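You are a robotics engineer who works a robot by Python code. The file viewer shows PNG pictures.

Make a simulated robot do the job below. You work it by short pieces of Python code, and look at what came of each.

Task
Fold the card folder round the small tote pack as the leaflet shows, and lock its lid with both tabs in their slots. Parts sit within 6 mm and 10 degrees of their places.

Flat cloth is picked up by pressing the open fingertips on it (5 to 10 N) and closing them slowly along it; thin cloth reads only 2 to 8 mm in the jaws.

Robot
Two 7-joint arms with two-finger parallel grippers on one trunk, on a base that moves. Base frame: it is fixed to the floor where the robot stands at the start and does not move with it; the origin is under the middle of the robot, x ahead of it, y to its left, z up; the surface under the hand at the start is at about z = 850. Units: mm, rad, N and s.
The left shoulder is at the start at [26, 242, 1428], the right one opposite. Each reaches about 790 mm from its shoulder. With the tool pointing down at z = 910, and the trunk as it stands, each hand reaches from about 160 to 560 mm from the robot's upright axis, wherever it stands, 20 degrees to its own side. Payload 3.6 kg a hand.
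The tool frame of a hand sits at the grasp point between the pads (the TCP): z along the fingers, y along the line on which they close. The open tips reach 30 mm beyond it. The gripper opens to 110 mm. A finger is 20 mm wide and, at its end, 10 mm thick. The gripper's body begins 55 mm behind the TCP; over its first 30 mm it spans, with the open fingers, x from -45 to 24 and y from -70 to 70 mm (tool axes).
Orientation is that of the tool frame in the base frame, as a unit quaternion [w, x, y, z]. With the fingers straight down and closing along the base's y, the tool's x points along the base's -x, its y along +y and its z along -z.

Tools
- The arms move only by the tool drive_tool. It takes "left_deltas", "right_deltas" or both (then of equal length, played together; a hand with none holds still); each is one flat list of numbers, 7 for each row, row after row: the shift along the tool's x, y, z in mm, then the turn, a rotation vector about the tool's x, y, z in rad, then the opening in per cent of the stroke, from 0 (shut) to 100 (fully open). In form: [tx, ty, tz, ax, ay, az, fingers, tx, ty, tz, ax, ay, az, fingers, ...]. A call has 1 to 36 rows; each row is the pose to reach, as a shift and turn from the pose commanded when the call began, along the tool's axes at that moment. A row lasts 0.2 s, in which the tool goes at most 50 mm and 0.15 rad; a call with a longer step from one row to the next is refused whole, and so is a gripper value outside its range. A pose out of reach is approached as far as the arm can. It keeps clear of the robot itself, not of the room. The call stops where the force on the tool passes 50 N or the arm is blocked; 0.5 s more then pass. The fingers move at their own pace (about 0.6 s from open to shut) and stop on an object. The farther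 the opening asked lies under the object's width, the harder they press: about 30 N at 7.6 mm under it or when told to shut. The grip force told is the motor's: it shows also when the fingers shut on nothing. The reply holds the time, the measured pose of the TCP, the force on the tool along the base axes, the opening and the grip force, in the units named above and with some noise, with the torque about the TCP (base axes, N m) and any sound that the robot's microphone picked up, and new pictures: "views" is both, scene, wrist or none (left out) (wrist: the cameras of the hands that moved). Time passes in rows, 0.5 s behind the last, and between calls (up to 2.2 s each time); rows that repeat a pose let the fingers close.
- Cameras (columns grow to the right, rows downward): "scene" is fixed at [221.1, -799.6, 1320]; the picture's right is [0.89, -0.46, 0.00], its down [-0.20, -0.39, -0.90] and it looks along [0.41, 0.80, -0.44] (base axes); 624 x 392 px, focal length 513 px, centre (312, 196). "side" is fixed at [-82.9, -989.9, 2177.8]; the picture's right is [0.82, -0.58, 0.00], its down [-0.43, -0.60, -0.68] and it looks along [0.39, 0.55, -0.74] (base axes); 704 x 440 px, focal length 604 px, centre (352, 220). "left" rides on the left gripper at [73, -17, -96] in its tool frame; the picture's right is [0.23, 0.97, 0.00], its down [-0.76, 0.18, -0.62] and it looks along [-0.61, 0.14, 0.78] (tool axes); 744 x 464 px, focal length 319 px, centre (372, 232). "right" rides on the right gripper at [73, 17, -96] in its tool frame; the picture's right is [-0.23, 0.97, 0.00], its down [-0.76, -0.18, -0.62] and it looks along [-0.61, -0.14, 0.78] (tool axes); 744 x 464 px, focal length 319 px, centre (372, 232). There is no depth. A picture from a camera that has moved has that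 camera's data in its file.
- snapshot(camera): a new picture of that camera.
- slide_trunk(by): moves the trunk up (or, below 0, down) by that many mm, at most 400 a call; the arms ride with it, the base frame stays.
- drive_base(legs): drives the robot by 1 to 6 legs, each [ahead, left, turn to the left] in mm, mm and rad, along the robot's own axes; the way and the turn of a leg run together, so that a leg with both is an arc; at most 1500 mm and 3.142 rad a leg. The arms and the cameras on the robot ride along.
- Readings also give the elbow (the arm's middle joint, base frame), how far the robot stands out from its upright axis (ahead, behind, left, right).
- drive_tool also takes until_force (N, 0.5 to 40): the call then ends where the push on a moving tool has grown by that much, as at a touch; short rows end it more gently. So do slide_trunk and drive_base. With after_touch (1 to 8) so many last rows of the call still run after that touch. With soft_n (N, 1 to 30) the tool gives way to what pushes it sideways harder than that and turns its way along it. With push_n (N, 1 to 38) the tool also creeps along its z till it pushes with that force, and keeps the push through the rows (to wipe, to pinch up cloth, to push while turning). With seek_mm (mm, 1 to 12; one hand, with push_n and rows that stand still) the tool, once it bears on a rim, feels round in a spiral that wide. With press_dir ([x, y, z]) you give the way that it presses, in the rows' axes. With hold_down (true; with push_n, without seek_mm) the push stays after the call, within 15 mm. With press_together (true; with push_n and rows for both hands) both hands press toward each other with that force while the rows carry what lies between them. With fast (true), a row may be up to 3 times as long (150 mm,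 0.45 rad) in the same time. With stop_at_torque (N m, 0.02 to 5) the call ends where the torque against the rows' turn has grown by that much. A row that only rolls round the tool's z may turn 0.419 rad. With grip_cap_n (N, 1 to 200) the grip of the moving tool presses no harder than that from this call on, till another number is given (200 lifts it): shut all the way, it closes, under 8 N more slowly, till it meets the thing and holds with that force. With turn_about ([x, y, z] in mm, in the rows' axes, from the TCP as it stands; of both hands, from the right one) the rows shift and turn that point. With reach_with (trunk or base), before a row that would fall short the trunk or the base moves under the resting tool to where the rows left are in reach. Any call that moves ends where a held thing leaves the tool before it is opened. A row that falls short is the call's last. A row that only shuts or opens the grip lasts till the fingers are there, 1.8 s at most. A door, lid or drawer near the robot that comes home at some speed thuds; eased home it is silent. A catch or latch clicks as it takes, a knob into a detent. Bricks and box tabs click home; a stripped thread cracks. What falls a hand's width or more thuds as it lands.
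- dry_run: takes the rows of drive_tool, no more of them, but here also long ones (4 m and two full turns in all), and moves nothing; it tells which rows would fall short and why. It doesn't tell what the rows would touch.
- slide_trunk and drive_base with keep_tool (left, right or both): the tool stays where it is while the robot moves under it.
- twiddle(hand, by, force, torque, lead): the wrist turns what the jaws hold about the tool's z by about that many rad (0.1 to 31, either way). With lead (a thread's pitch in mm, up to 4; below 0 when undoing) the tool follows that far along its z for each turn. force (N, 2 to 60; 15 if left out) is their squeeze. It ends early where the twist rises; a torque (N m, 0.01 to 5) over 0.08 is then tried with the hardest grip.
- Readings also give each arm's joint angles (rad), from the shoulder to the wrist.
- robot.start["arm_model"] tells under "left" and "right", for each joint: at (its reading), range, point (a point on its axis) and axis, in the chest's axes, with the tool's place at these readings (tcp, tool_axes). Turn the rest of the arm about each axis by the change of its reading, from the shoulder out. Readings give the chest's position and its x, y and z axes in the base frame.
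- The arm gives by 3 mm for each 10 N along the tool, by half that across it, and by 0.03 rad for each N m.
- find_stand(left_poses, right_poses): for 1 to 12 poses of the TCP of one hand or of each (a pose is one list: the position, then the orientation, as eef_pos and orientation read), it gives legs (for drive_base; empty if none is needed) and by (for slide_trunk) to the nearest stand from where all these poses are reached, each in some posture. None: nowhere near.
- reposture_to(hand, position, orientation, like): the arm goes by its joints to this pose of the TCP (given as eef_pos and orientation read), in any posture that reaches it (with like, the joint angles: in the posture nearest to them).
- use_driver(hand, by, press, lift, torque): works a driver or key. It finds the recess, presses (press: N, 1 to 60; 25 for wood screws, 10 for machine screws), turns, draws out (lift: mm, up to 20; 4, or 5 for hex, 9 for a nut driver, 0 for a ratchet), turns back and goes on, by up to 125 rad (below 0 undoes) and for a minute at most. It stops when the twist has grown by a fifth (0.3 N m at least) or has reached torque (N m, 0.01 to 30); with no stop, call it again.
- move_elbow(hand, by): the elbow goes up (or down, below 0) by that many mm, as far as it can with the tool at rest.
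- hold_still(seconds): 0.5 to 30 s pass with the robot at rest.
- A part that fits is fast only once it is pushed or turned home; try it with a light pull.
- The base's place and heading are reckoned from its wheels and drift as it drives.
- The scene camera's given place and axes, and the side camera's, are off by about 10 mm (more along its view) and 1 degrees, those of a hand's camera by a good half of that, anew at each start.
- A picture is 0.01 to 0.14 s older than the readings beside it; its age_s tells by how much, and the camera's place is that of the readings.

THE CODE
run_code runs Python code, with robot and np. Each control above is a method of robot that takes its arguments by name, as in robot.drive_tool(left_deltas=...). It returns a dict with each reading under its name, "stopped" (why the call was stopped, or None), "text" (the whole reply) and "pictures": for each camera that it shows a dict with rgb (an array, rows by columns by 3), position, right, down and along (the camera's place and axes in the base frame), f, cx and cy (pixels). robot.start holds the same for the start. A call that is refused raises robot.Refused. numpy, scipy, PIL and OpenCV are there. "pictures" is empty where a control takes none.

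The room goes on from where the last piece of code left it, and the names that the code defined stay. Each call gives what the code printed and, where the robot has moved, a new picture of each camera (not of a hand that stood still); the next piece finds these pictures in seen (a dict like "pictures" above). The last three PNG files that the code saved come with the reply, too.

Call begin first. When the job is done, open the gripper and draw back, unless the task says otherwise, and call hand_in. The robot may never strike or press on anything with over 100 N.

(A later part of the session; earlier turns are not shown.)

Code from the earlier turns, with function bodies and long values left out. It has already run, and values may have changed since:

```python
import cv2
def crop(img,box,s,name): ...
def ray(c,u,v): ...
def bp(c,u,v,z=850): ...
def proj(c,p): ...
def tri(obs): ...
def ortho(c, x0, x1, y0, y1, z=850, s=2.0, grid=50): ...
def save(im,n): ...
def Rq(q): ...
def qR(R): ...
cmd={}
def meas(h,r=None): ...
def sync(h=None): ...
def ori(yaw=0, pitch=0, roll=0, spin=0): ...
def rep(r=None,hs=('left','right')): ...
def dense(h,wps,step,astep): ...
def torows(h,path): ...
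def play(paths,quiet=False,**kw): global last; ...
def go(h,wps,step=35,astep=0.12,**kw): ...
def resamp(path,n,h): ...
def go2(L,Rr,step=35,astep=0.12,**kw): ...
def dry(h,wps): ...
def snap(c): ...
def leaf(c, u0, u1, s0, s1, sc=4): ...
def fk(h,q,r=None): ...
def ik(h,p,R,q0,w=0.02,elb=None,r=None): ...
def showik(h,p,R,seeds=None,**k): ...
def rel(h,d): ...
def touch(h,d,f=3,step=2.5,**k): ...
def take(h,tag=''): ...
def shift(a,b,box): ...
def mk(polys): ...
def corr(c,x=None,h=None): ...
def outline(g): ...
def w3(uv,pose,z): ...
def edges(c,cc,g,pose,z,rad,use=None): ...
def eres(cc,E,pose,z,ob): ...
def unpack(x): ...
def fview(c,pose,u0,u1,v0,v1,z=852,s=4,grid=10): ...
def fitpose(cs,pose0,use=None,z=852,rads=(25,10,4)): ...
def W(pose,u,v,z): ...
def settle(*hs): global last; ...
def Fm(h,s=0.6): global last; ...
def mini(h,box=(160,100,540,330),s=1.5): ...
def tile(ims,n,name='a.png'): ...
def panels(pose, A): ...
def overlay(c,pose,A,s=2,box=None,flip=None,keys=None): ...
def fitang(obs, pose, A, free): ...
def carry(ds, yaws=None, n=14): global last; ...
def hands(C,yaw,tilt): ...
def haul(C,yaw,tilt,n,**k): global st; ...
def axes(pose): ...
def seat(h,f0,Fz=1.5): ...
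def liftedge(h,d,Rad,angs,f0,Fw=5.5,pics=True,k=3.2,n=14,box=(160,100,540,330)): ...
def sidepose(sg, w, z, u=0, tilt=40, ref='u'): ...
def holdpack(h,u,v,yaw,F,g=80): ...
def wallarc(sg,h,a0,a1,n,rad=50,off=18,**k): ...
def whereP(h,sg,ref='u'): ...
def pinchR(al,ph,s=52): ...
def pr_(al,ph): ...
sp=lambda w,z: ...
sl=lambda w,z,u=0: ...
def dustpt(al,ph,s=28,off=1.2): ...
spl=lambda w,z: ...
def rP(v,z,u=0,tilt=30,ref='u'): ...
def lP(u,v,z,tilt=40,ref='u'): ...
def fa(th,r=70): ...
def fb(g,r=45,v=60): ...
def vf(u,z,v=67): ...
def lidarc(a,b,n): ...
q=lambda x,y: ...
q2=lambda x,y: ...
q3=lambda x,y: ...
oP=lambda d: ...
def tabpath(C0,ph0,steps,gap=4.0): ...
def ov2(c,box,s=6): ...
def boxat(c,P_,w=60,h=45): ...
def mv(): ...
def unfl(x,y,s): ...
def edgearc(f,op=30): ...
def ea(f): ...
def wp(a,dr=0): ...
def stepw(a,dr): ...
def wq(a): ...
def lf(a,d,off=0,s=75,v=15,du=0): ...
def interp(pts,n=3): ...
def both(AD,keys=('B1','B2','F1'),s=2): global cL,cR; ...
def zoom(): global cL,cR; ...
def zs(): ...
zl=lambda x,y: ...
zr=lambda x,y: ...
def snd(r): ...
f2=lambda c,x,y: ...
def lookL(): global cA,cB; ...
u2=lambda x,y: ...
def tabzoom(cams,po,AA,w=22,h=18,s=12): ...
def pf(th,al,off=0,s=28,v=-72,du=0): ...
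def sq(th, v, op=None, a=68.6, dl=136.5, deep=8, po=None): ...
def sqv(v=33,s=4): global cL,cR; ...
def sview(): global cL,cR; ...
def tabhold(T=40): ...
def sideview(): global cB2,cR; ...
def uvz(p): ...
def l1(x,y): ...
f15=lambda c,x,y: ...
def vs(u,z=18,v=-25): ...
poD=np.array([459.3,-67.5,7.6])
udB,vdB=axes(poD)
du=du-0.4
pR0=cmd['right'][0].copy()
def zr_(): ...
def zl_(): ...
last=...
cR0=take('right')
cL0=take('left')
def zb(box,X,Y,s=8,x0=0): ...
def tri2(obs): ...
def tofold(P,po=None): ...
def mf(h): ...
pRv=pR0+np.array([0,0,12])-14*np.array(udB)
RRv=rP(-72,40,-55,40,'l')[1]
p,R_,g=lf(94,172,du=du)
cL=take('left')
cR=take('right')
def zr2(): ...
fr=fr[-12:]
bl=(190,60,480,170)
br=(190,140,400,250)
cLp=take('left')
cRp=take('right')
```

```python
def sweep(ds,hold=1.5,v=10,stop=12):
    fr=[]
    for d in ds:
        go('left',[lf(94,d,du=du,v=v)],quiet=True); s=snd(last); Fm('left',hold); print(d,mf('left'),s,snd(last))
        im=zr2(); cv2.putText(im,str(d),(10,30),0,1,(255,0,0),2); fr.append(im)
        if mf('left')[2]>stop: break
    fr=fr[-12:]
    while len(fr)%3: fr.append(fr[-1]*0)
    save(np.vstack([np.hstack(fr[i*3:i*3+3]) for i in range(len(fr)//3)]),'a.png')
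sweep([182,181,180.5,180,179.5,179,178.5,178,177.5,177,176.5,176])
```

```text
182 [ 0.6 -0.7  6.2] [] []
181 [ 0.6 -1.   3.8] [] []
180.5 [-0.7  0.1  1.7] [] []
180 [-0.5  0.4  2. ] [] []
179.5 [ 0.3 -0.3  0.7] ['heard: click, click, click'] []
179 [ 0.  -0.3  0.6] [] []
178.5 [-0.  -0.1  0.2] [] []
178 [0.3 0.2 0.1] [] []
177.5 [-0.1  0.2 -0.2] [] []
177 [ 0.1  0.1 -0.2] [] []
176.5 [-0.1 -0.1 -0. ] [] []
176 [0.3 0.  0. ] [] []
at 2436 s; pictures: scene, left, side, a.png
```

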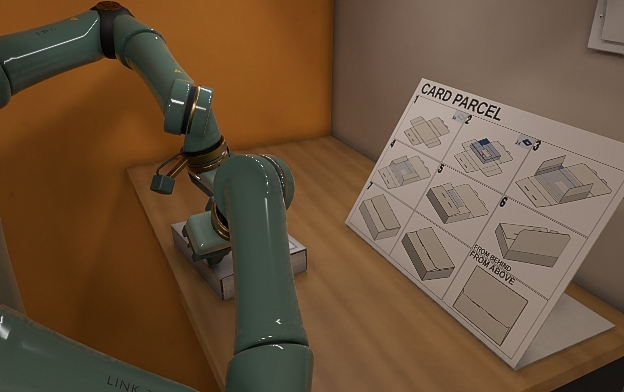

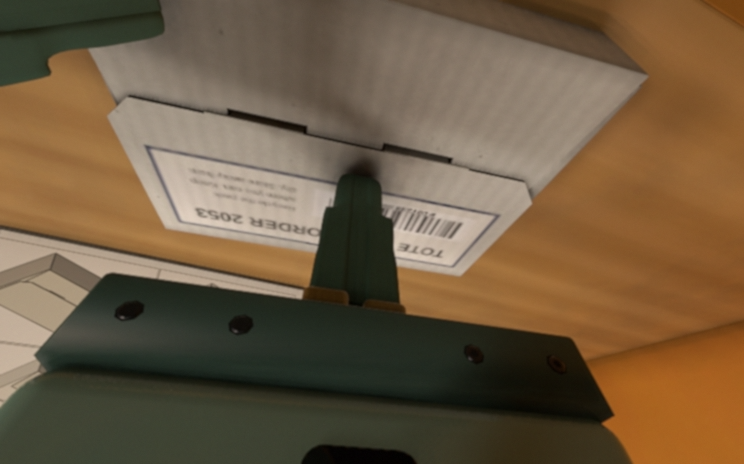

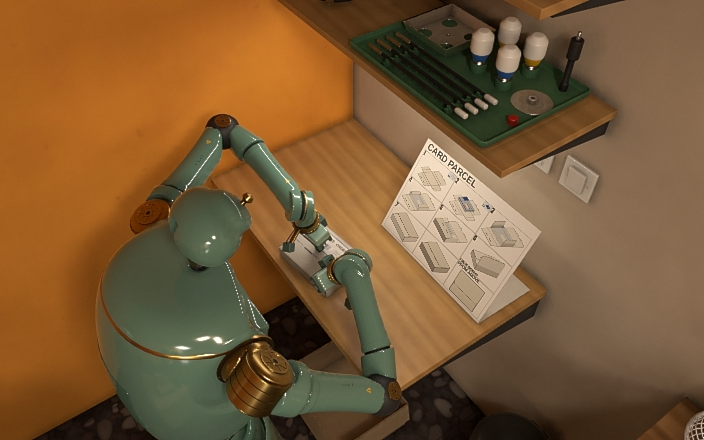

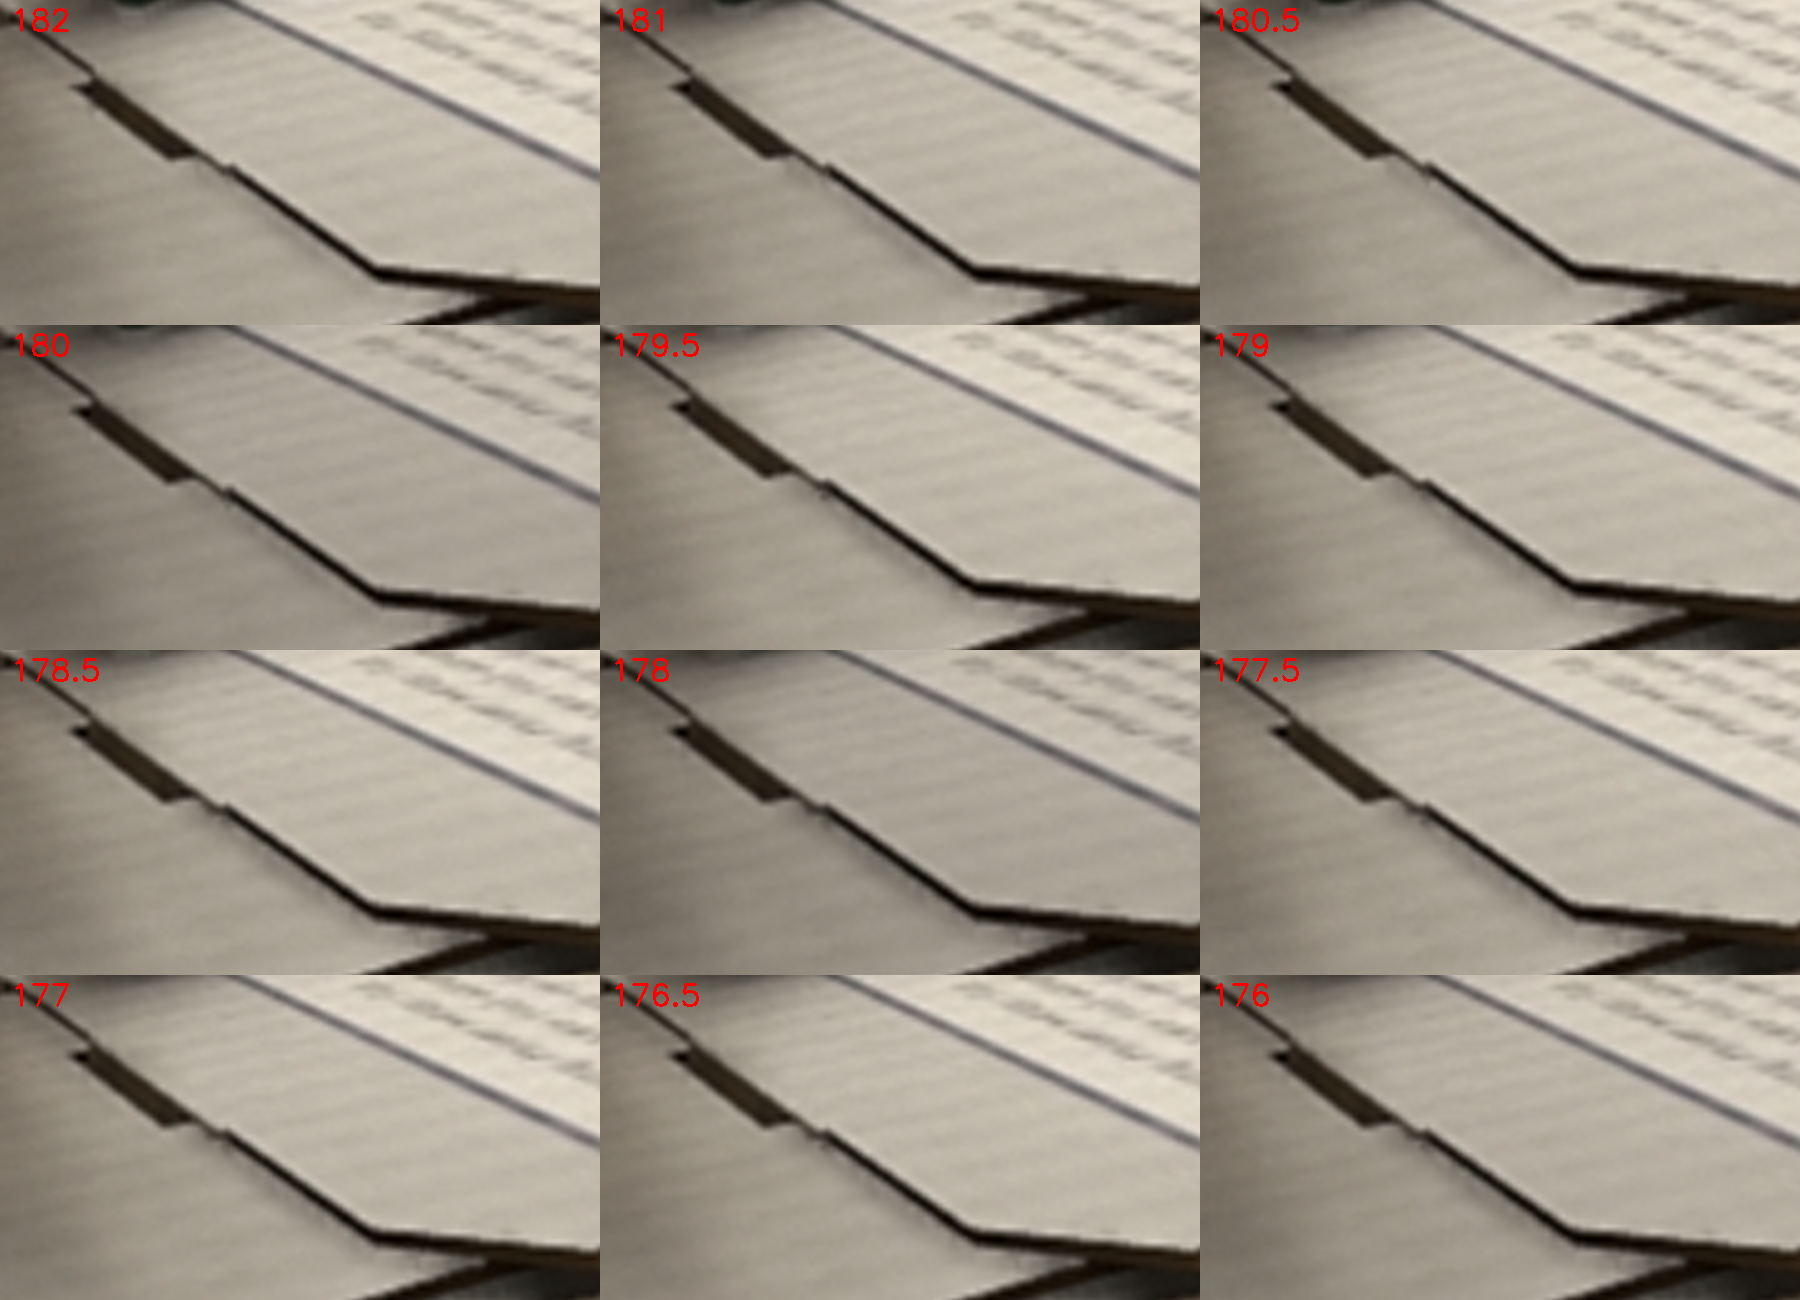

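```python
f0=zr2()
go('left',[(rel('left',[0,0,30]),cmd['left'][1],0)],step=10,quiet=True); print(snd(last))
go('left',[(W(poD,-20,60,975),ori(7.6,15),100),(W(poD,-20,82,948),ori(7.6,15),100)],quiet=True); print(snd(last))
last=robot.hold_still(seconds=30); print(snd(last)); cA=take('left'); f1=zr2()
last=robot.hold_still(seconds=30); print(snd(last)); f2=zr2(); cR=take('right')
save(np.hstack([f0,f1,f2]),'a.png'); save(overlay(cA,poD,None,s=2,flip=True),'b.png'); save(overlay(cR,poD,None,s=2,flip=True),'c.png')
```

```text
[]
[]
[]
[]
at 2498 s; pictures: scene, left, side, a.png, b.png, c.png
```

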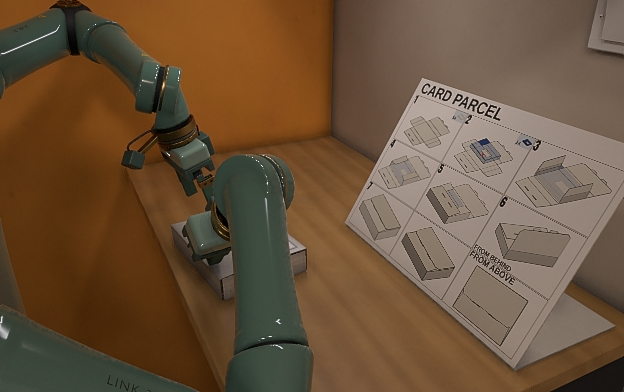

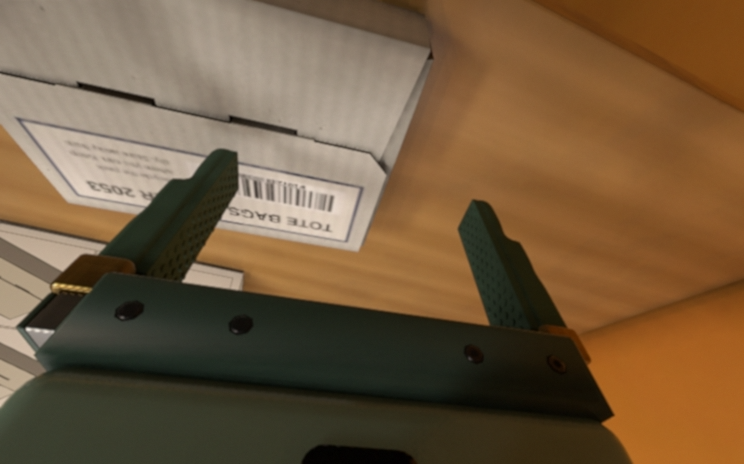

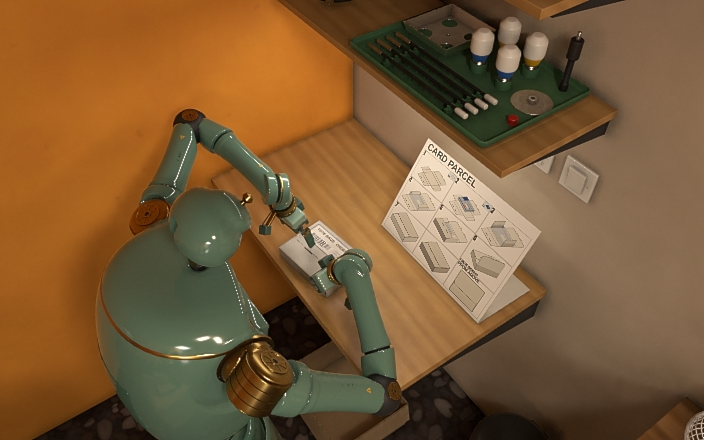

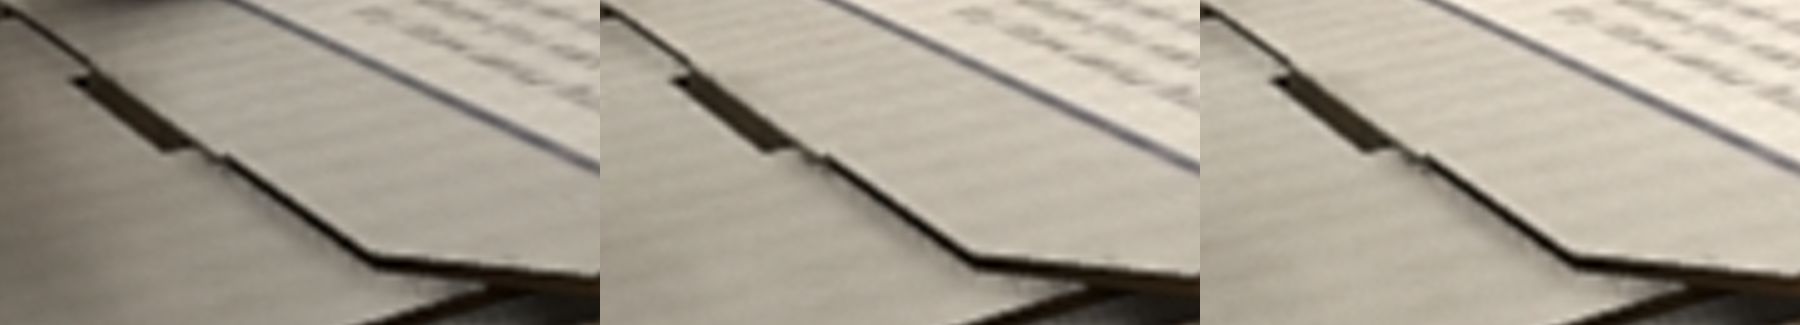

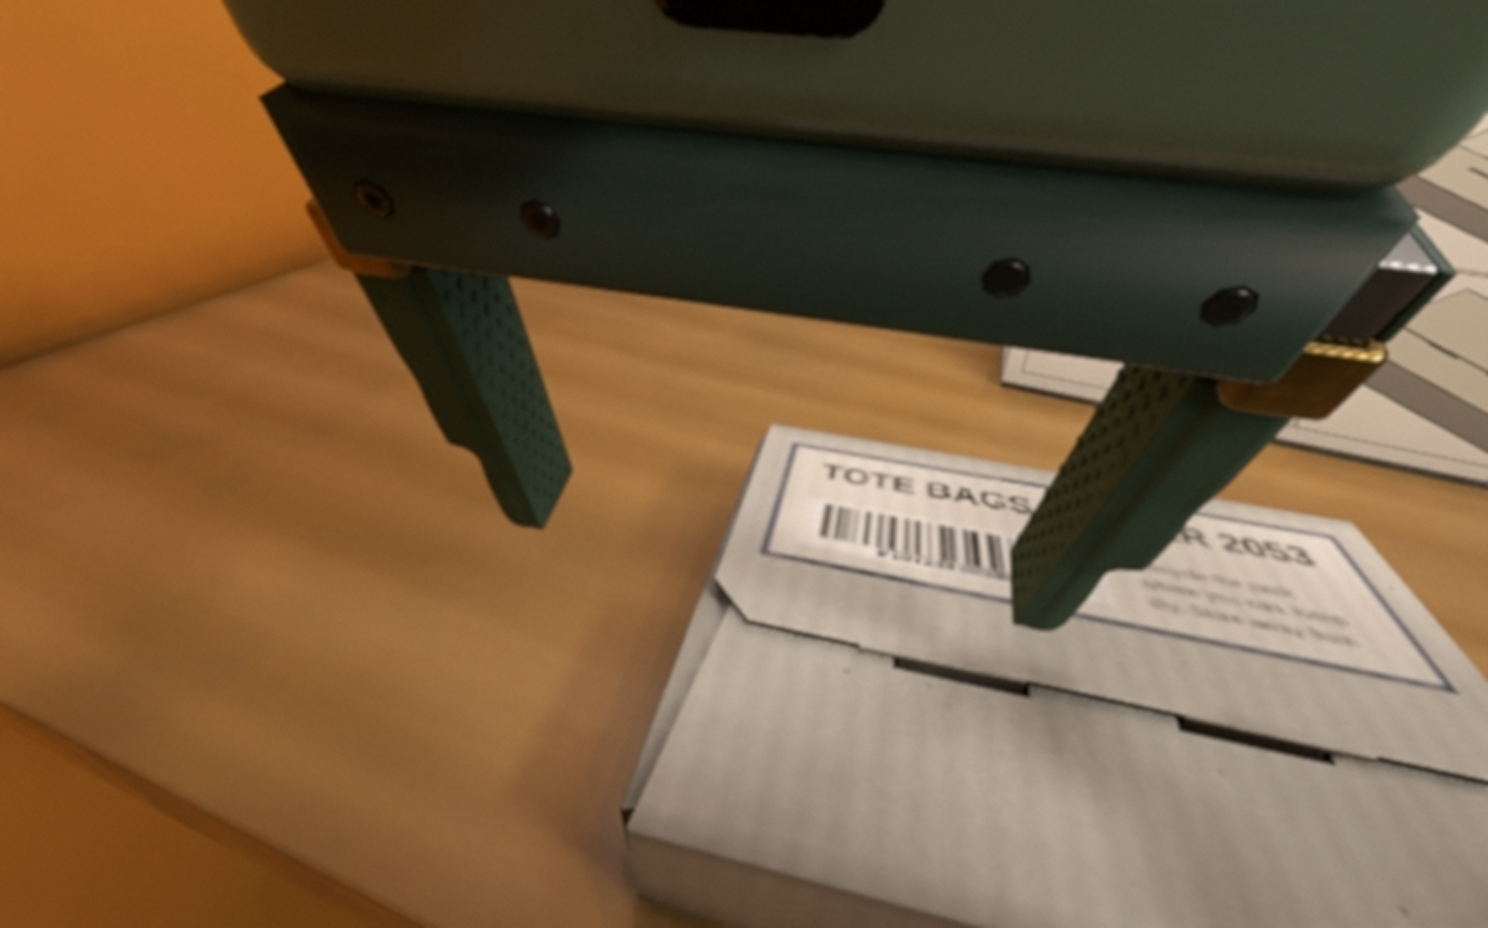

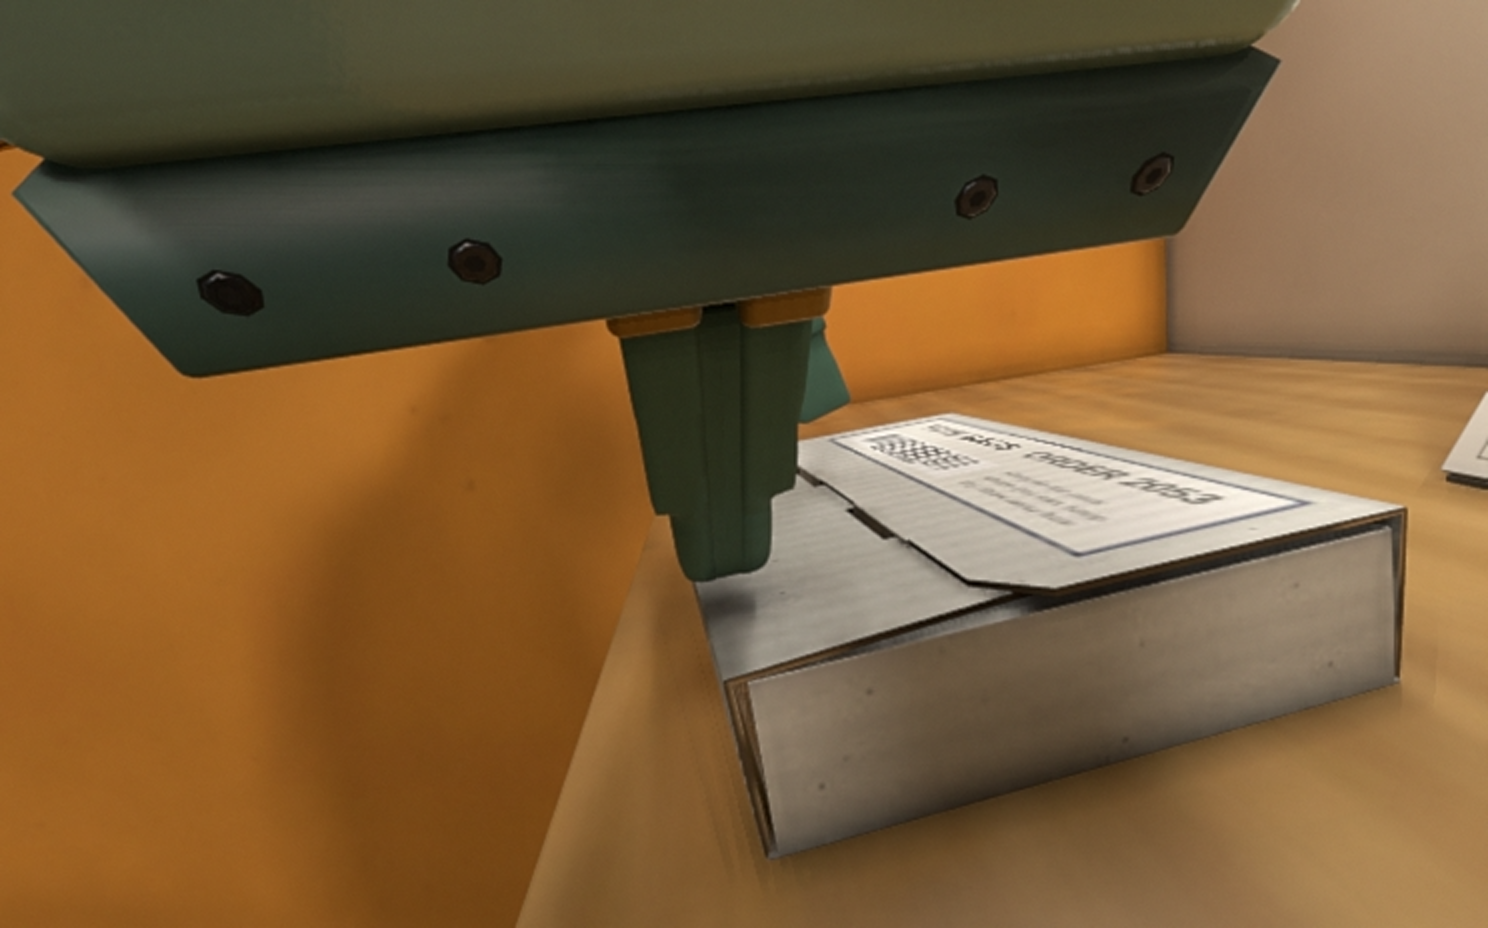

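```python
obs=[(cR,'B0',1,*u2(1405,509)),(cR,'B0',0,*u2(1399,683)),(cR,'F0',1,*u2(725,683)),(cR,'F0',0,*u2(768,857)),(cR,'R0',2,*u2(1390,530)),(cR,'R0',1,*u2(749,685)),(cR,'B0',2,*u2(948,413)),
     (cR,'B1',1,*u2(1057,590)),(cR,'B1',2,*u2(967,581)),
     (cA,'B0',2,*u2(771,425)),(cA,'B0',1,*u2(1352,522)),(cA,'F0',2,*u2(627,826)),(cA,'L0',1,*u2(622,810)),(cA,'B1',4,*u2(716,578)),(cA,'B1',3,*u2(748,621)),(cA,'F0',3,*u2(637,895))]
poF,AF=fitang(obs,poD,{'L':(88,90),'R':(92,86),'F':(88,91),'B':(90,89,88)},[('p',0),('p',1),('p',2),('L',0),('R',0),('F',0),('B',0),('B',1)])
go('right',[(rel('right',[0,-15,40]),cmd['right'][1],0)],step=15,quiet=True); print(snd(last))
go('right',[(np.array([410,-290,1020.]),cmd['right'][1],100)],quiet=True); print(last['right_elbow'],last['stopped'],snd(last))
go('left',[(rel('left',[0,0,40]),cmd['left'][1],100),(W(poD,-10,20,1040),ori(7.6,5),100)],quiet=True); print(last['left_elbow'],last['stopped'],snd(last))
robot.hold_still(seconds=1); cT=take('left'); cR2=take('right')
save(overlay(cT,poD,None,s=2,flip=True),'a.png'); save(overlay(cR2,poD,None,s=2,flip=True),'b.png')
```

```text
fit {('p', 0): 462.3, ('p', 1): -66.9, ('p', 2): 7.2, ('L', 0): 87.1, ('R', 0): 94.5, ('F', 0): 86.8, ('B', 0): 91.5, ('B', 1): 88.3} res [-2.2 -0.  -1.8  0.5 -1.6  0.1 -1.1  0.2 -0.2 -0.8  0.4  0.6 -3.3 -0.4  0.5  0.1 -0.2  0.3 -0.  -0.3 -1.  -3.4  2.5 -0.7  0.3 -1.2  1.7 -0.4  1.4
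 -0.1  1.6 -0.6]
[]
[307.0, -634.5, 1021.9] None []
[319.4, 213.4, 1256.7] None []
at 2503 s; pictures: scene, right, left, side, a.png, b.png
```

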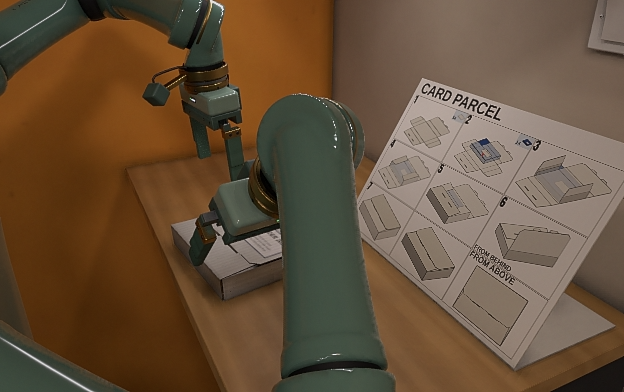

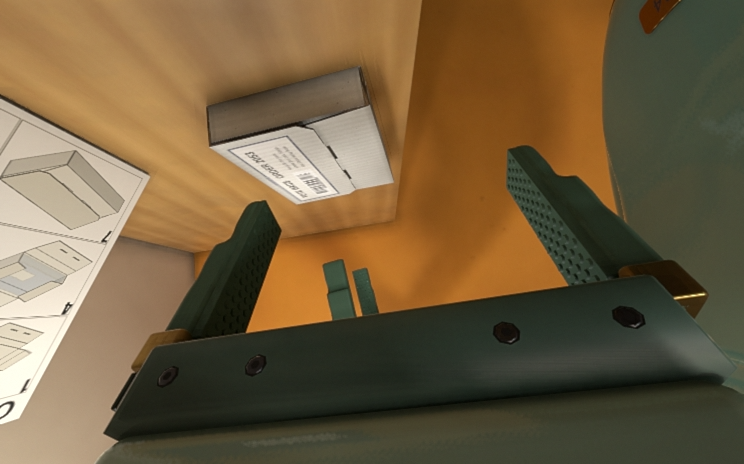

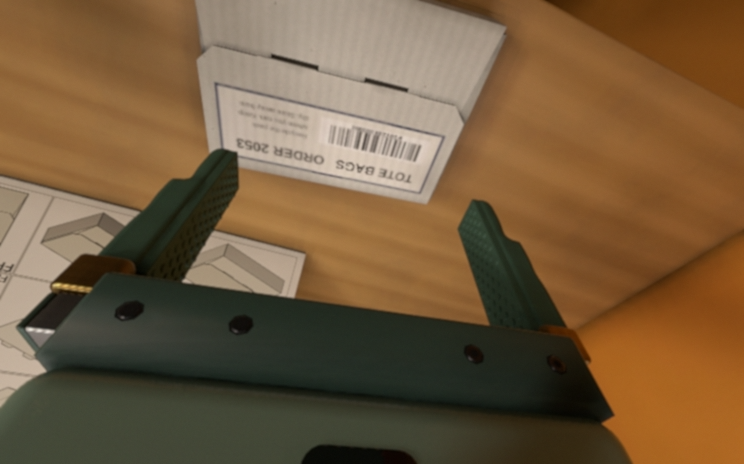

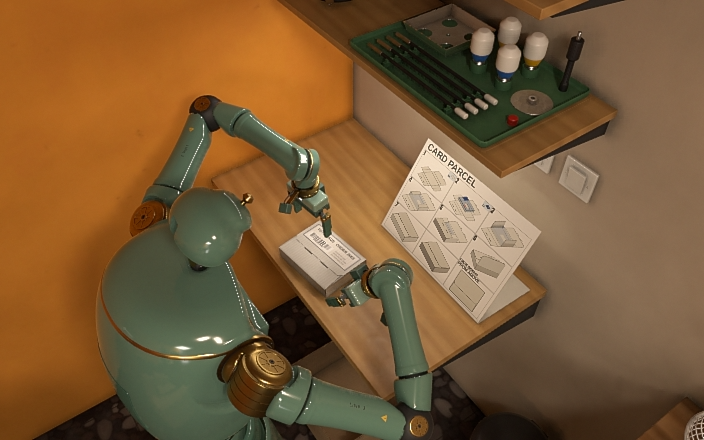

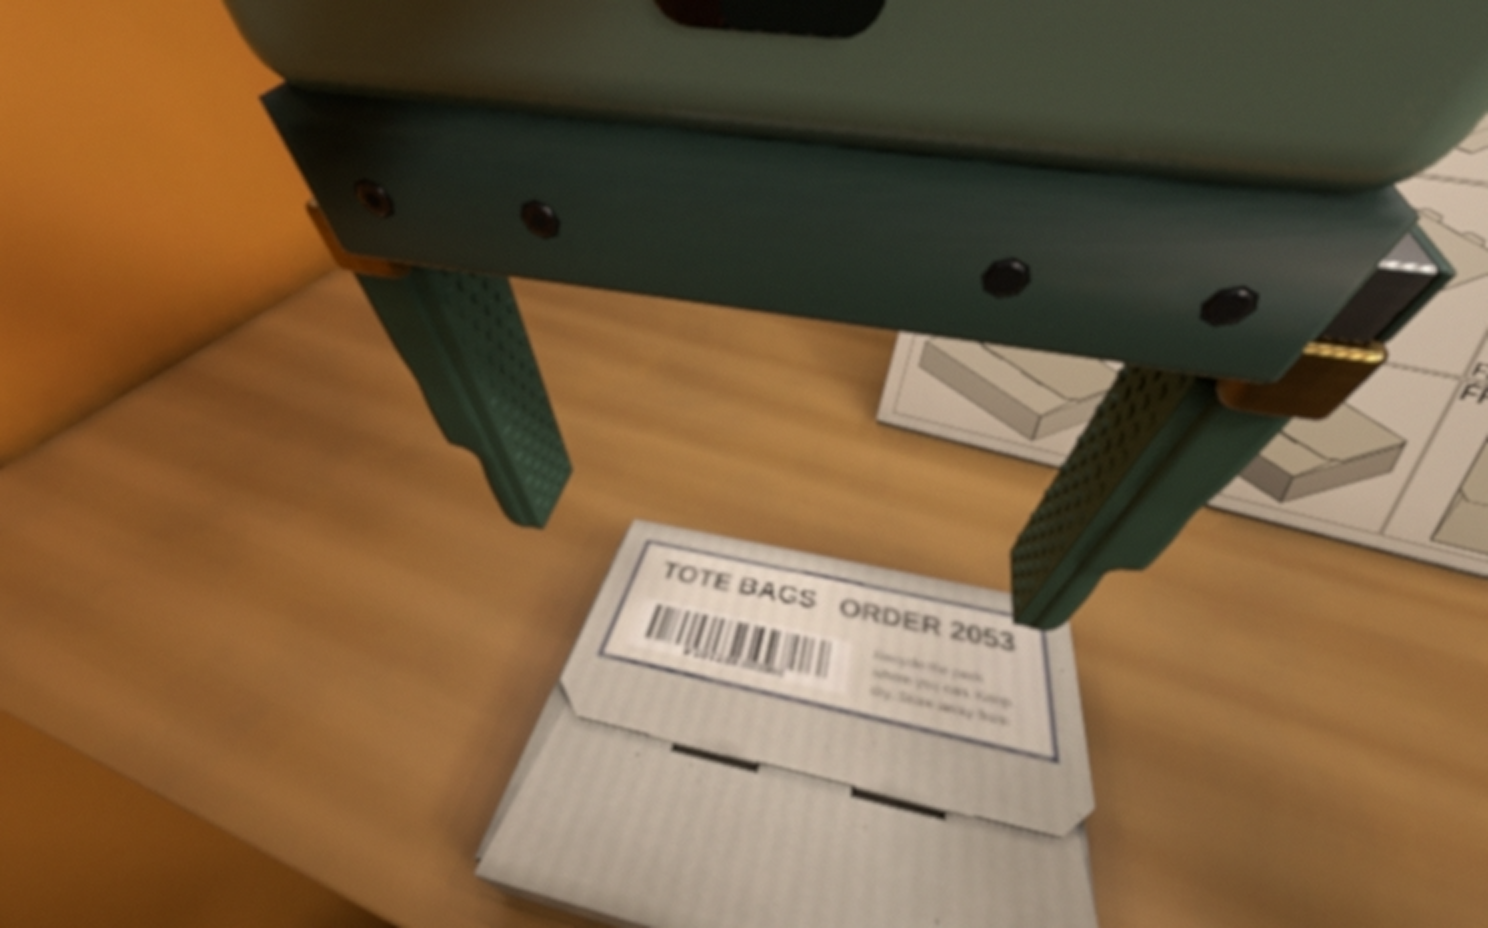

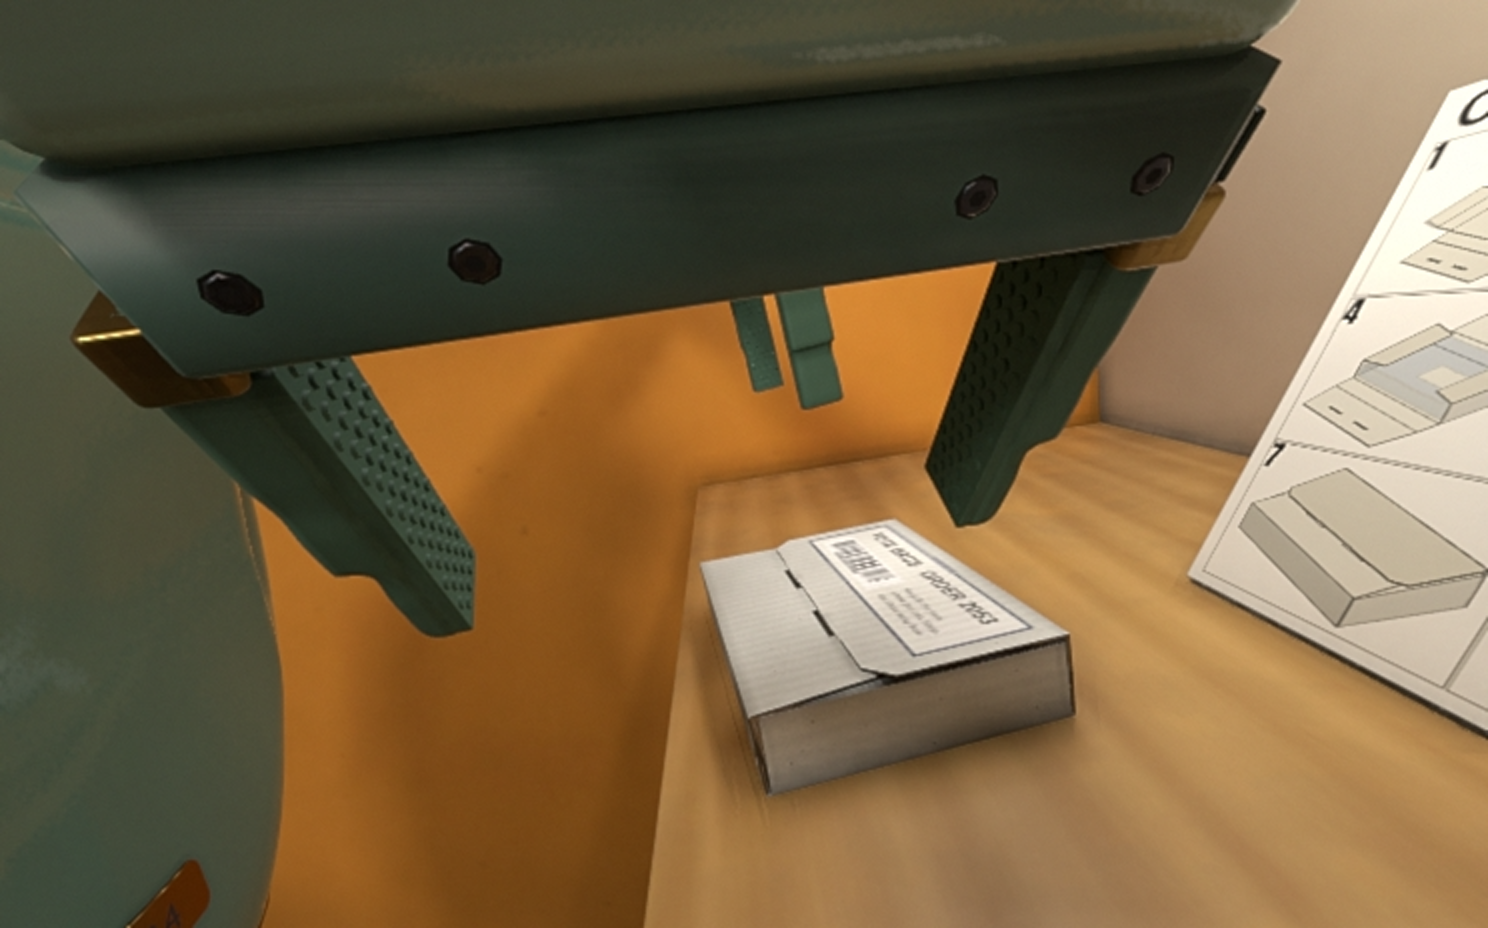

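```python
for k in range(3):
    last=robot.hold_still(seconds=30); print(snd(last))
cT2=take('left'); cR3=take('right')
save(np.hstack([overlay(c,poD,None,s=4,box=(190,50,410,215),flip=True) for c in (cR2,cR3)]),'a.png')
save(np.hstack([overlay(c,poD,None,s=3,box=(185,0,515,215),flip=True) for c in (cT,cT2)]),'b.png')
go('left',[(np.array([410,60,1070.]),ori(7.6,5),100)],quiet=True); print(last['left_elbow'],last['stopped'],snd(last))
go('right',[(np.array([400,-320,1060.]),cmd['right'][1],100)],quiet=True); print(last['right_elbow'],last['stopped'],snd(last))
last=robot.hold_still(seconds=3); print(last['left_grip_width'],last['right_grip_width'],mf('left'),mf('right'))
cR4=take('right'); save(overlay(cR4,poD,None,s=2,flip=True),'c.png')
```

```text
[]
[]
[]
[231.4, 299.7, 1238.6] None []
[299.5, -662.6, 1053.5] None []
110.2 110.0 [ 0.  -0.1 -0.1] [-0.1  0.1  0.1]
at 2598 s; pictures: scene, right, left, side, a.png, b.png, c.png
```

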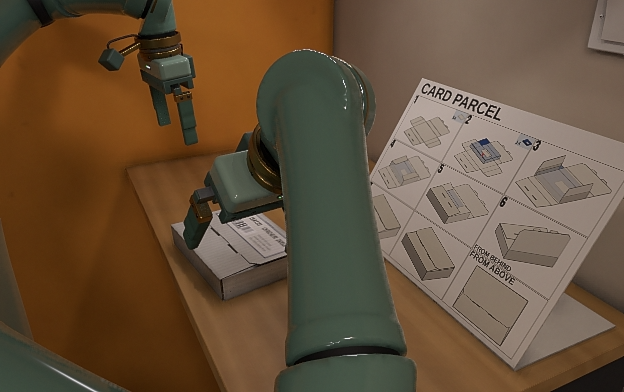

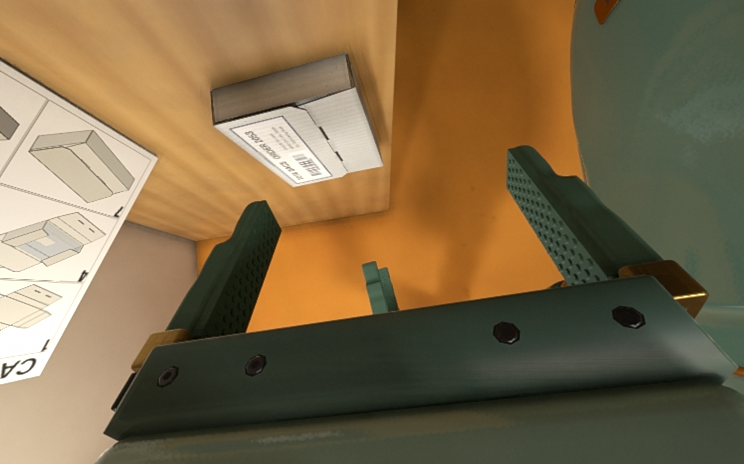

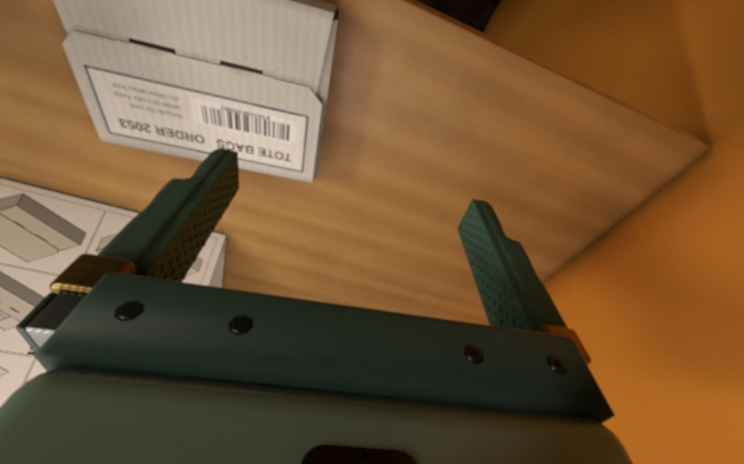

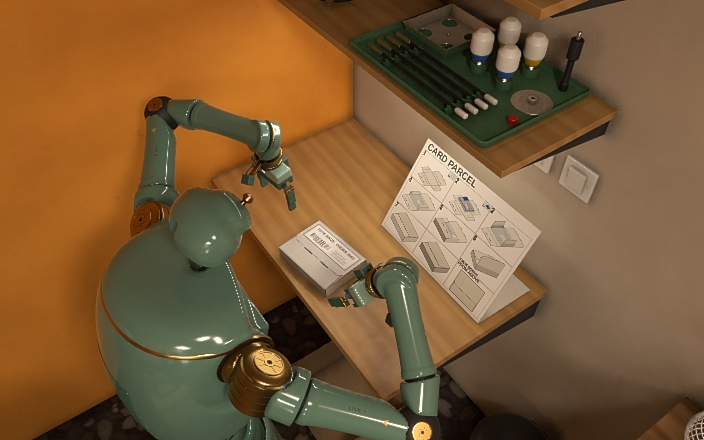

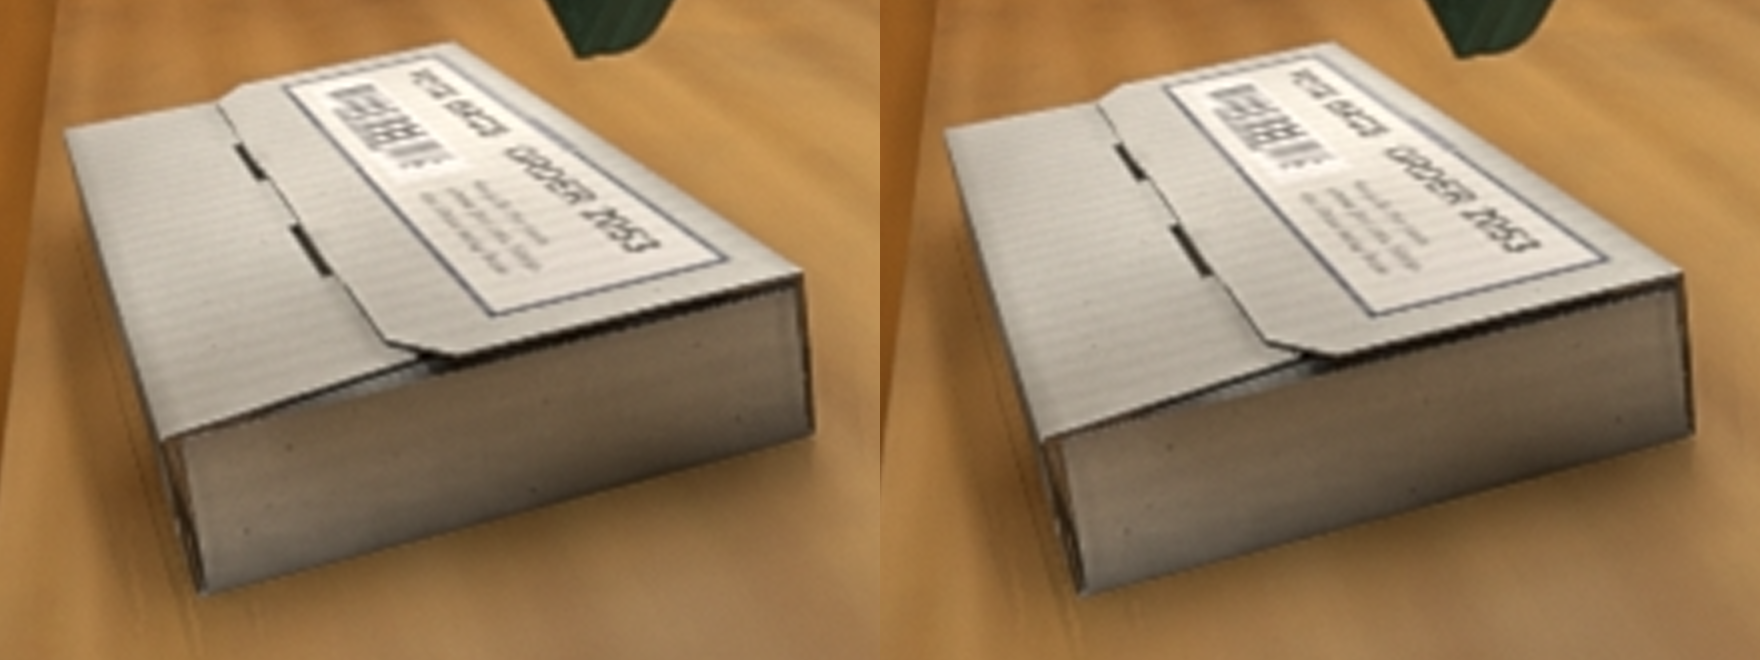

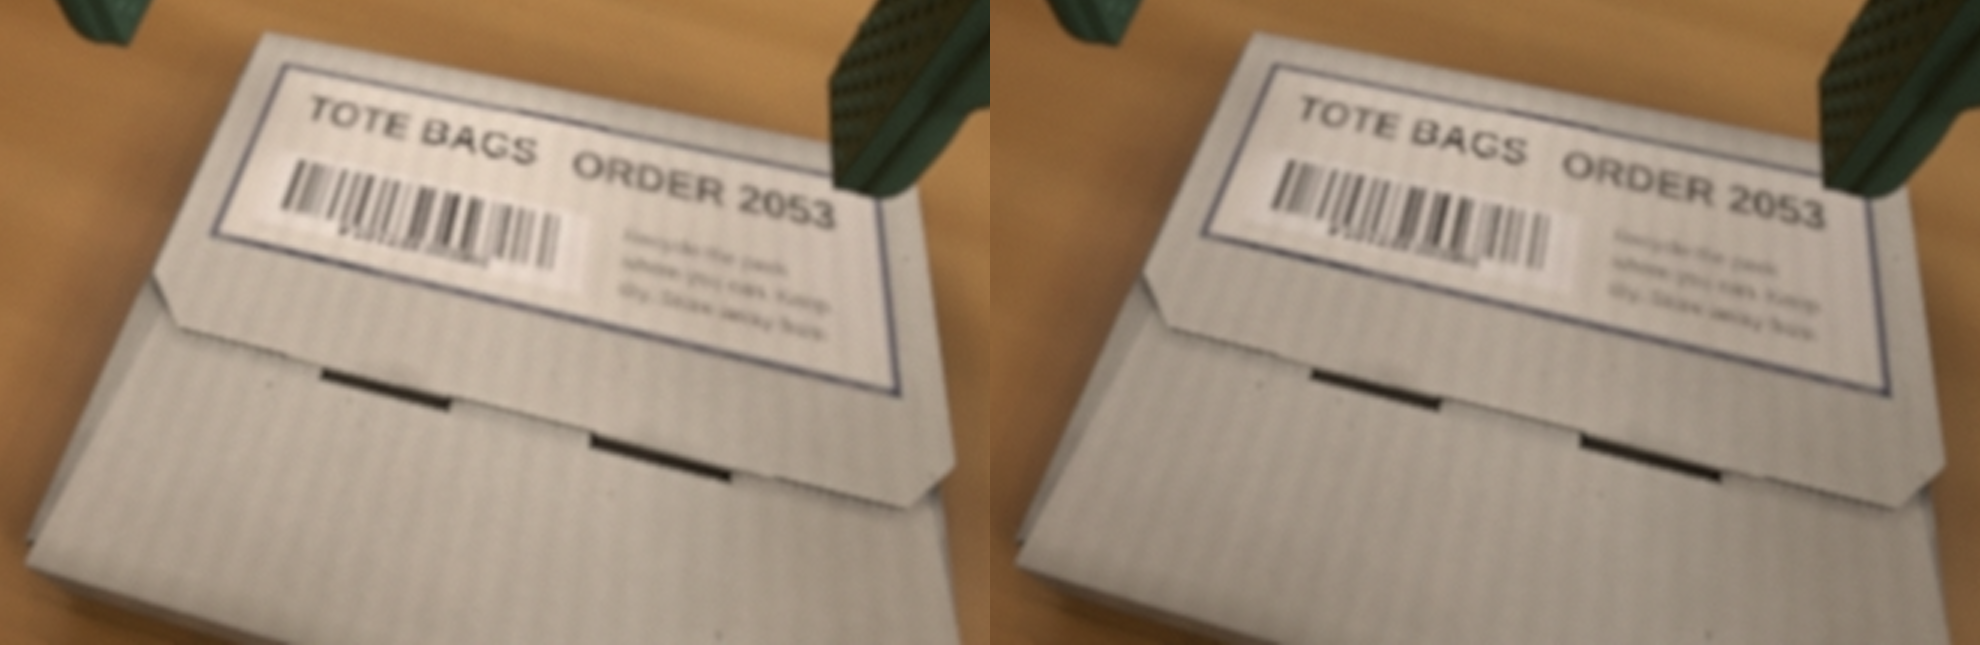

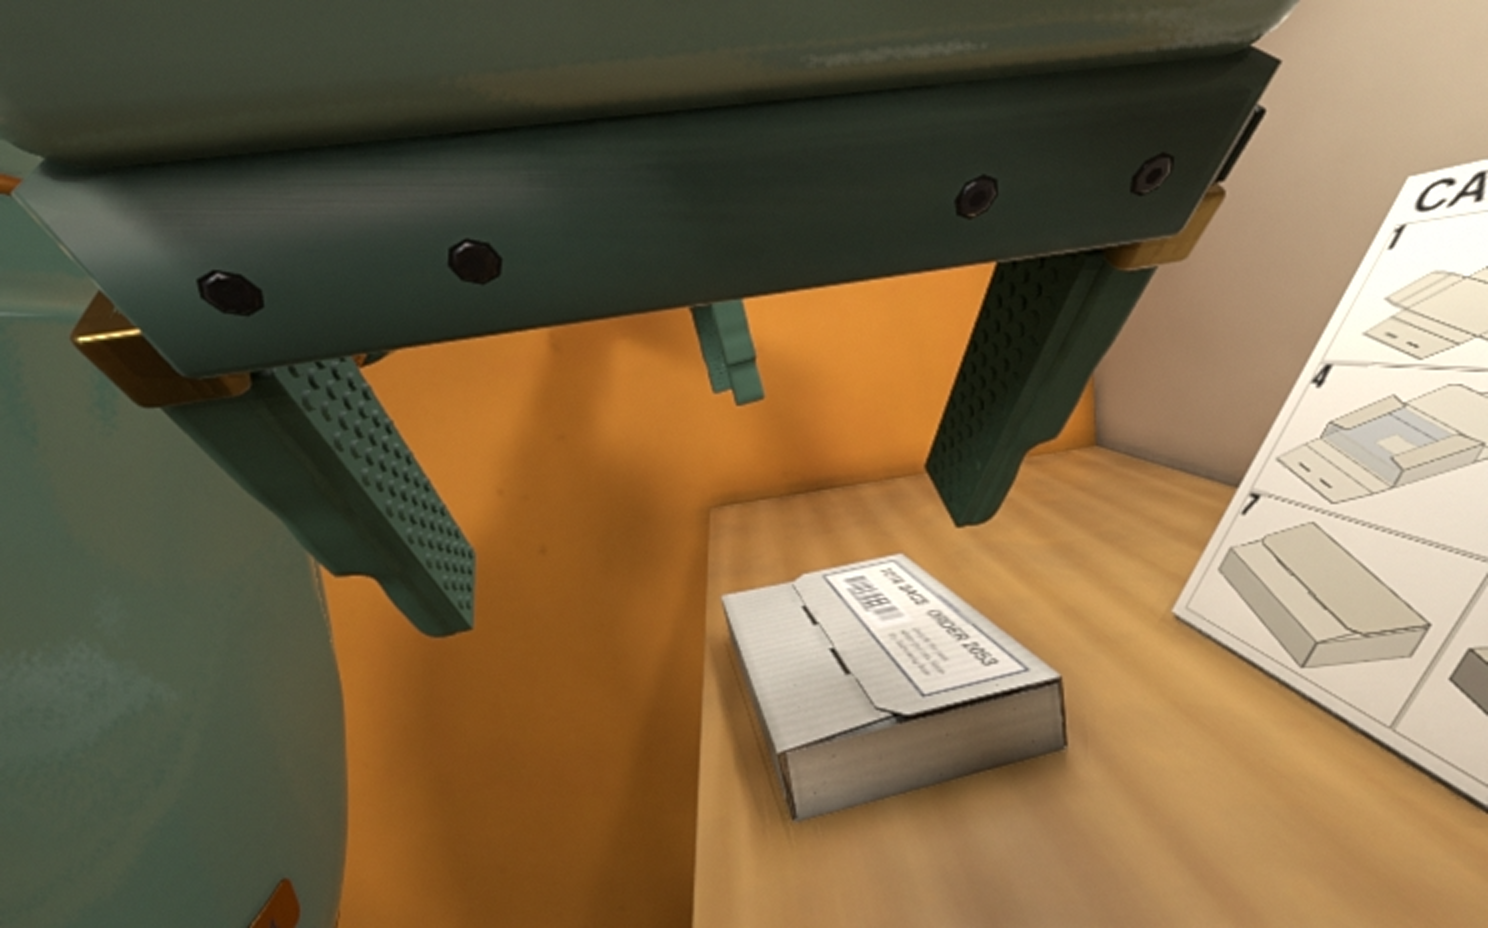

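Request:
hand_in()

```text
Handed in.
```

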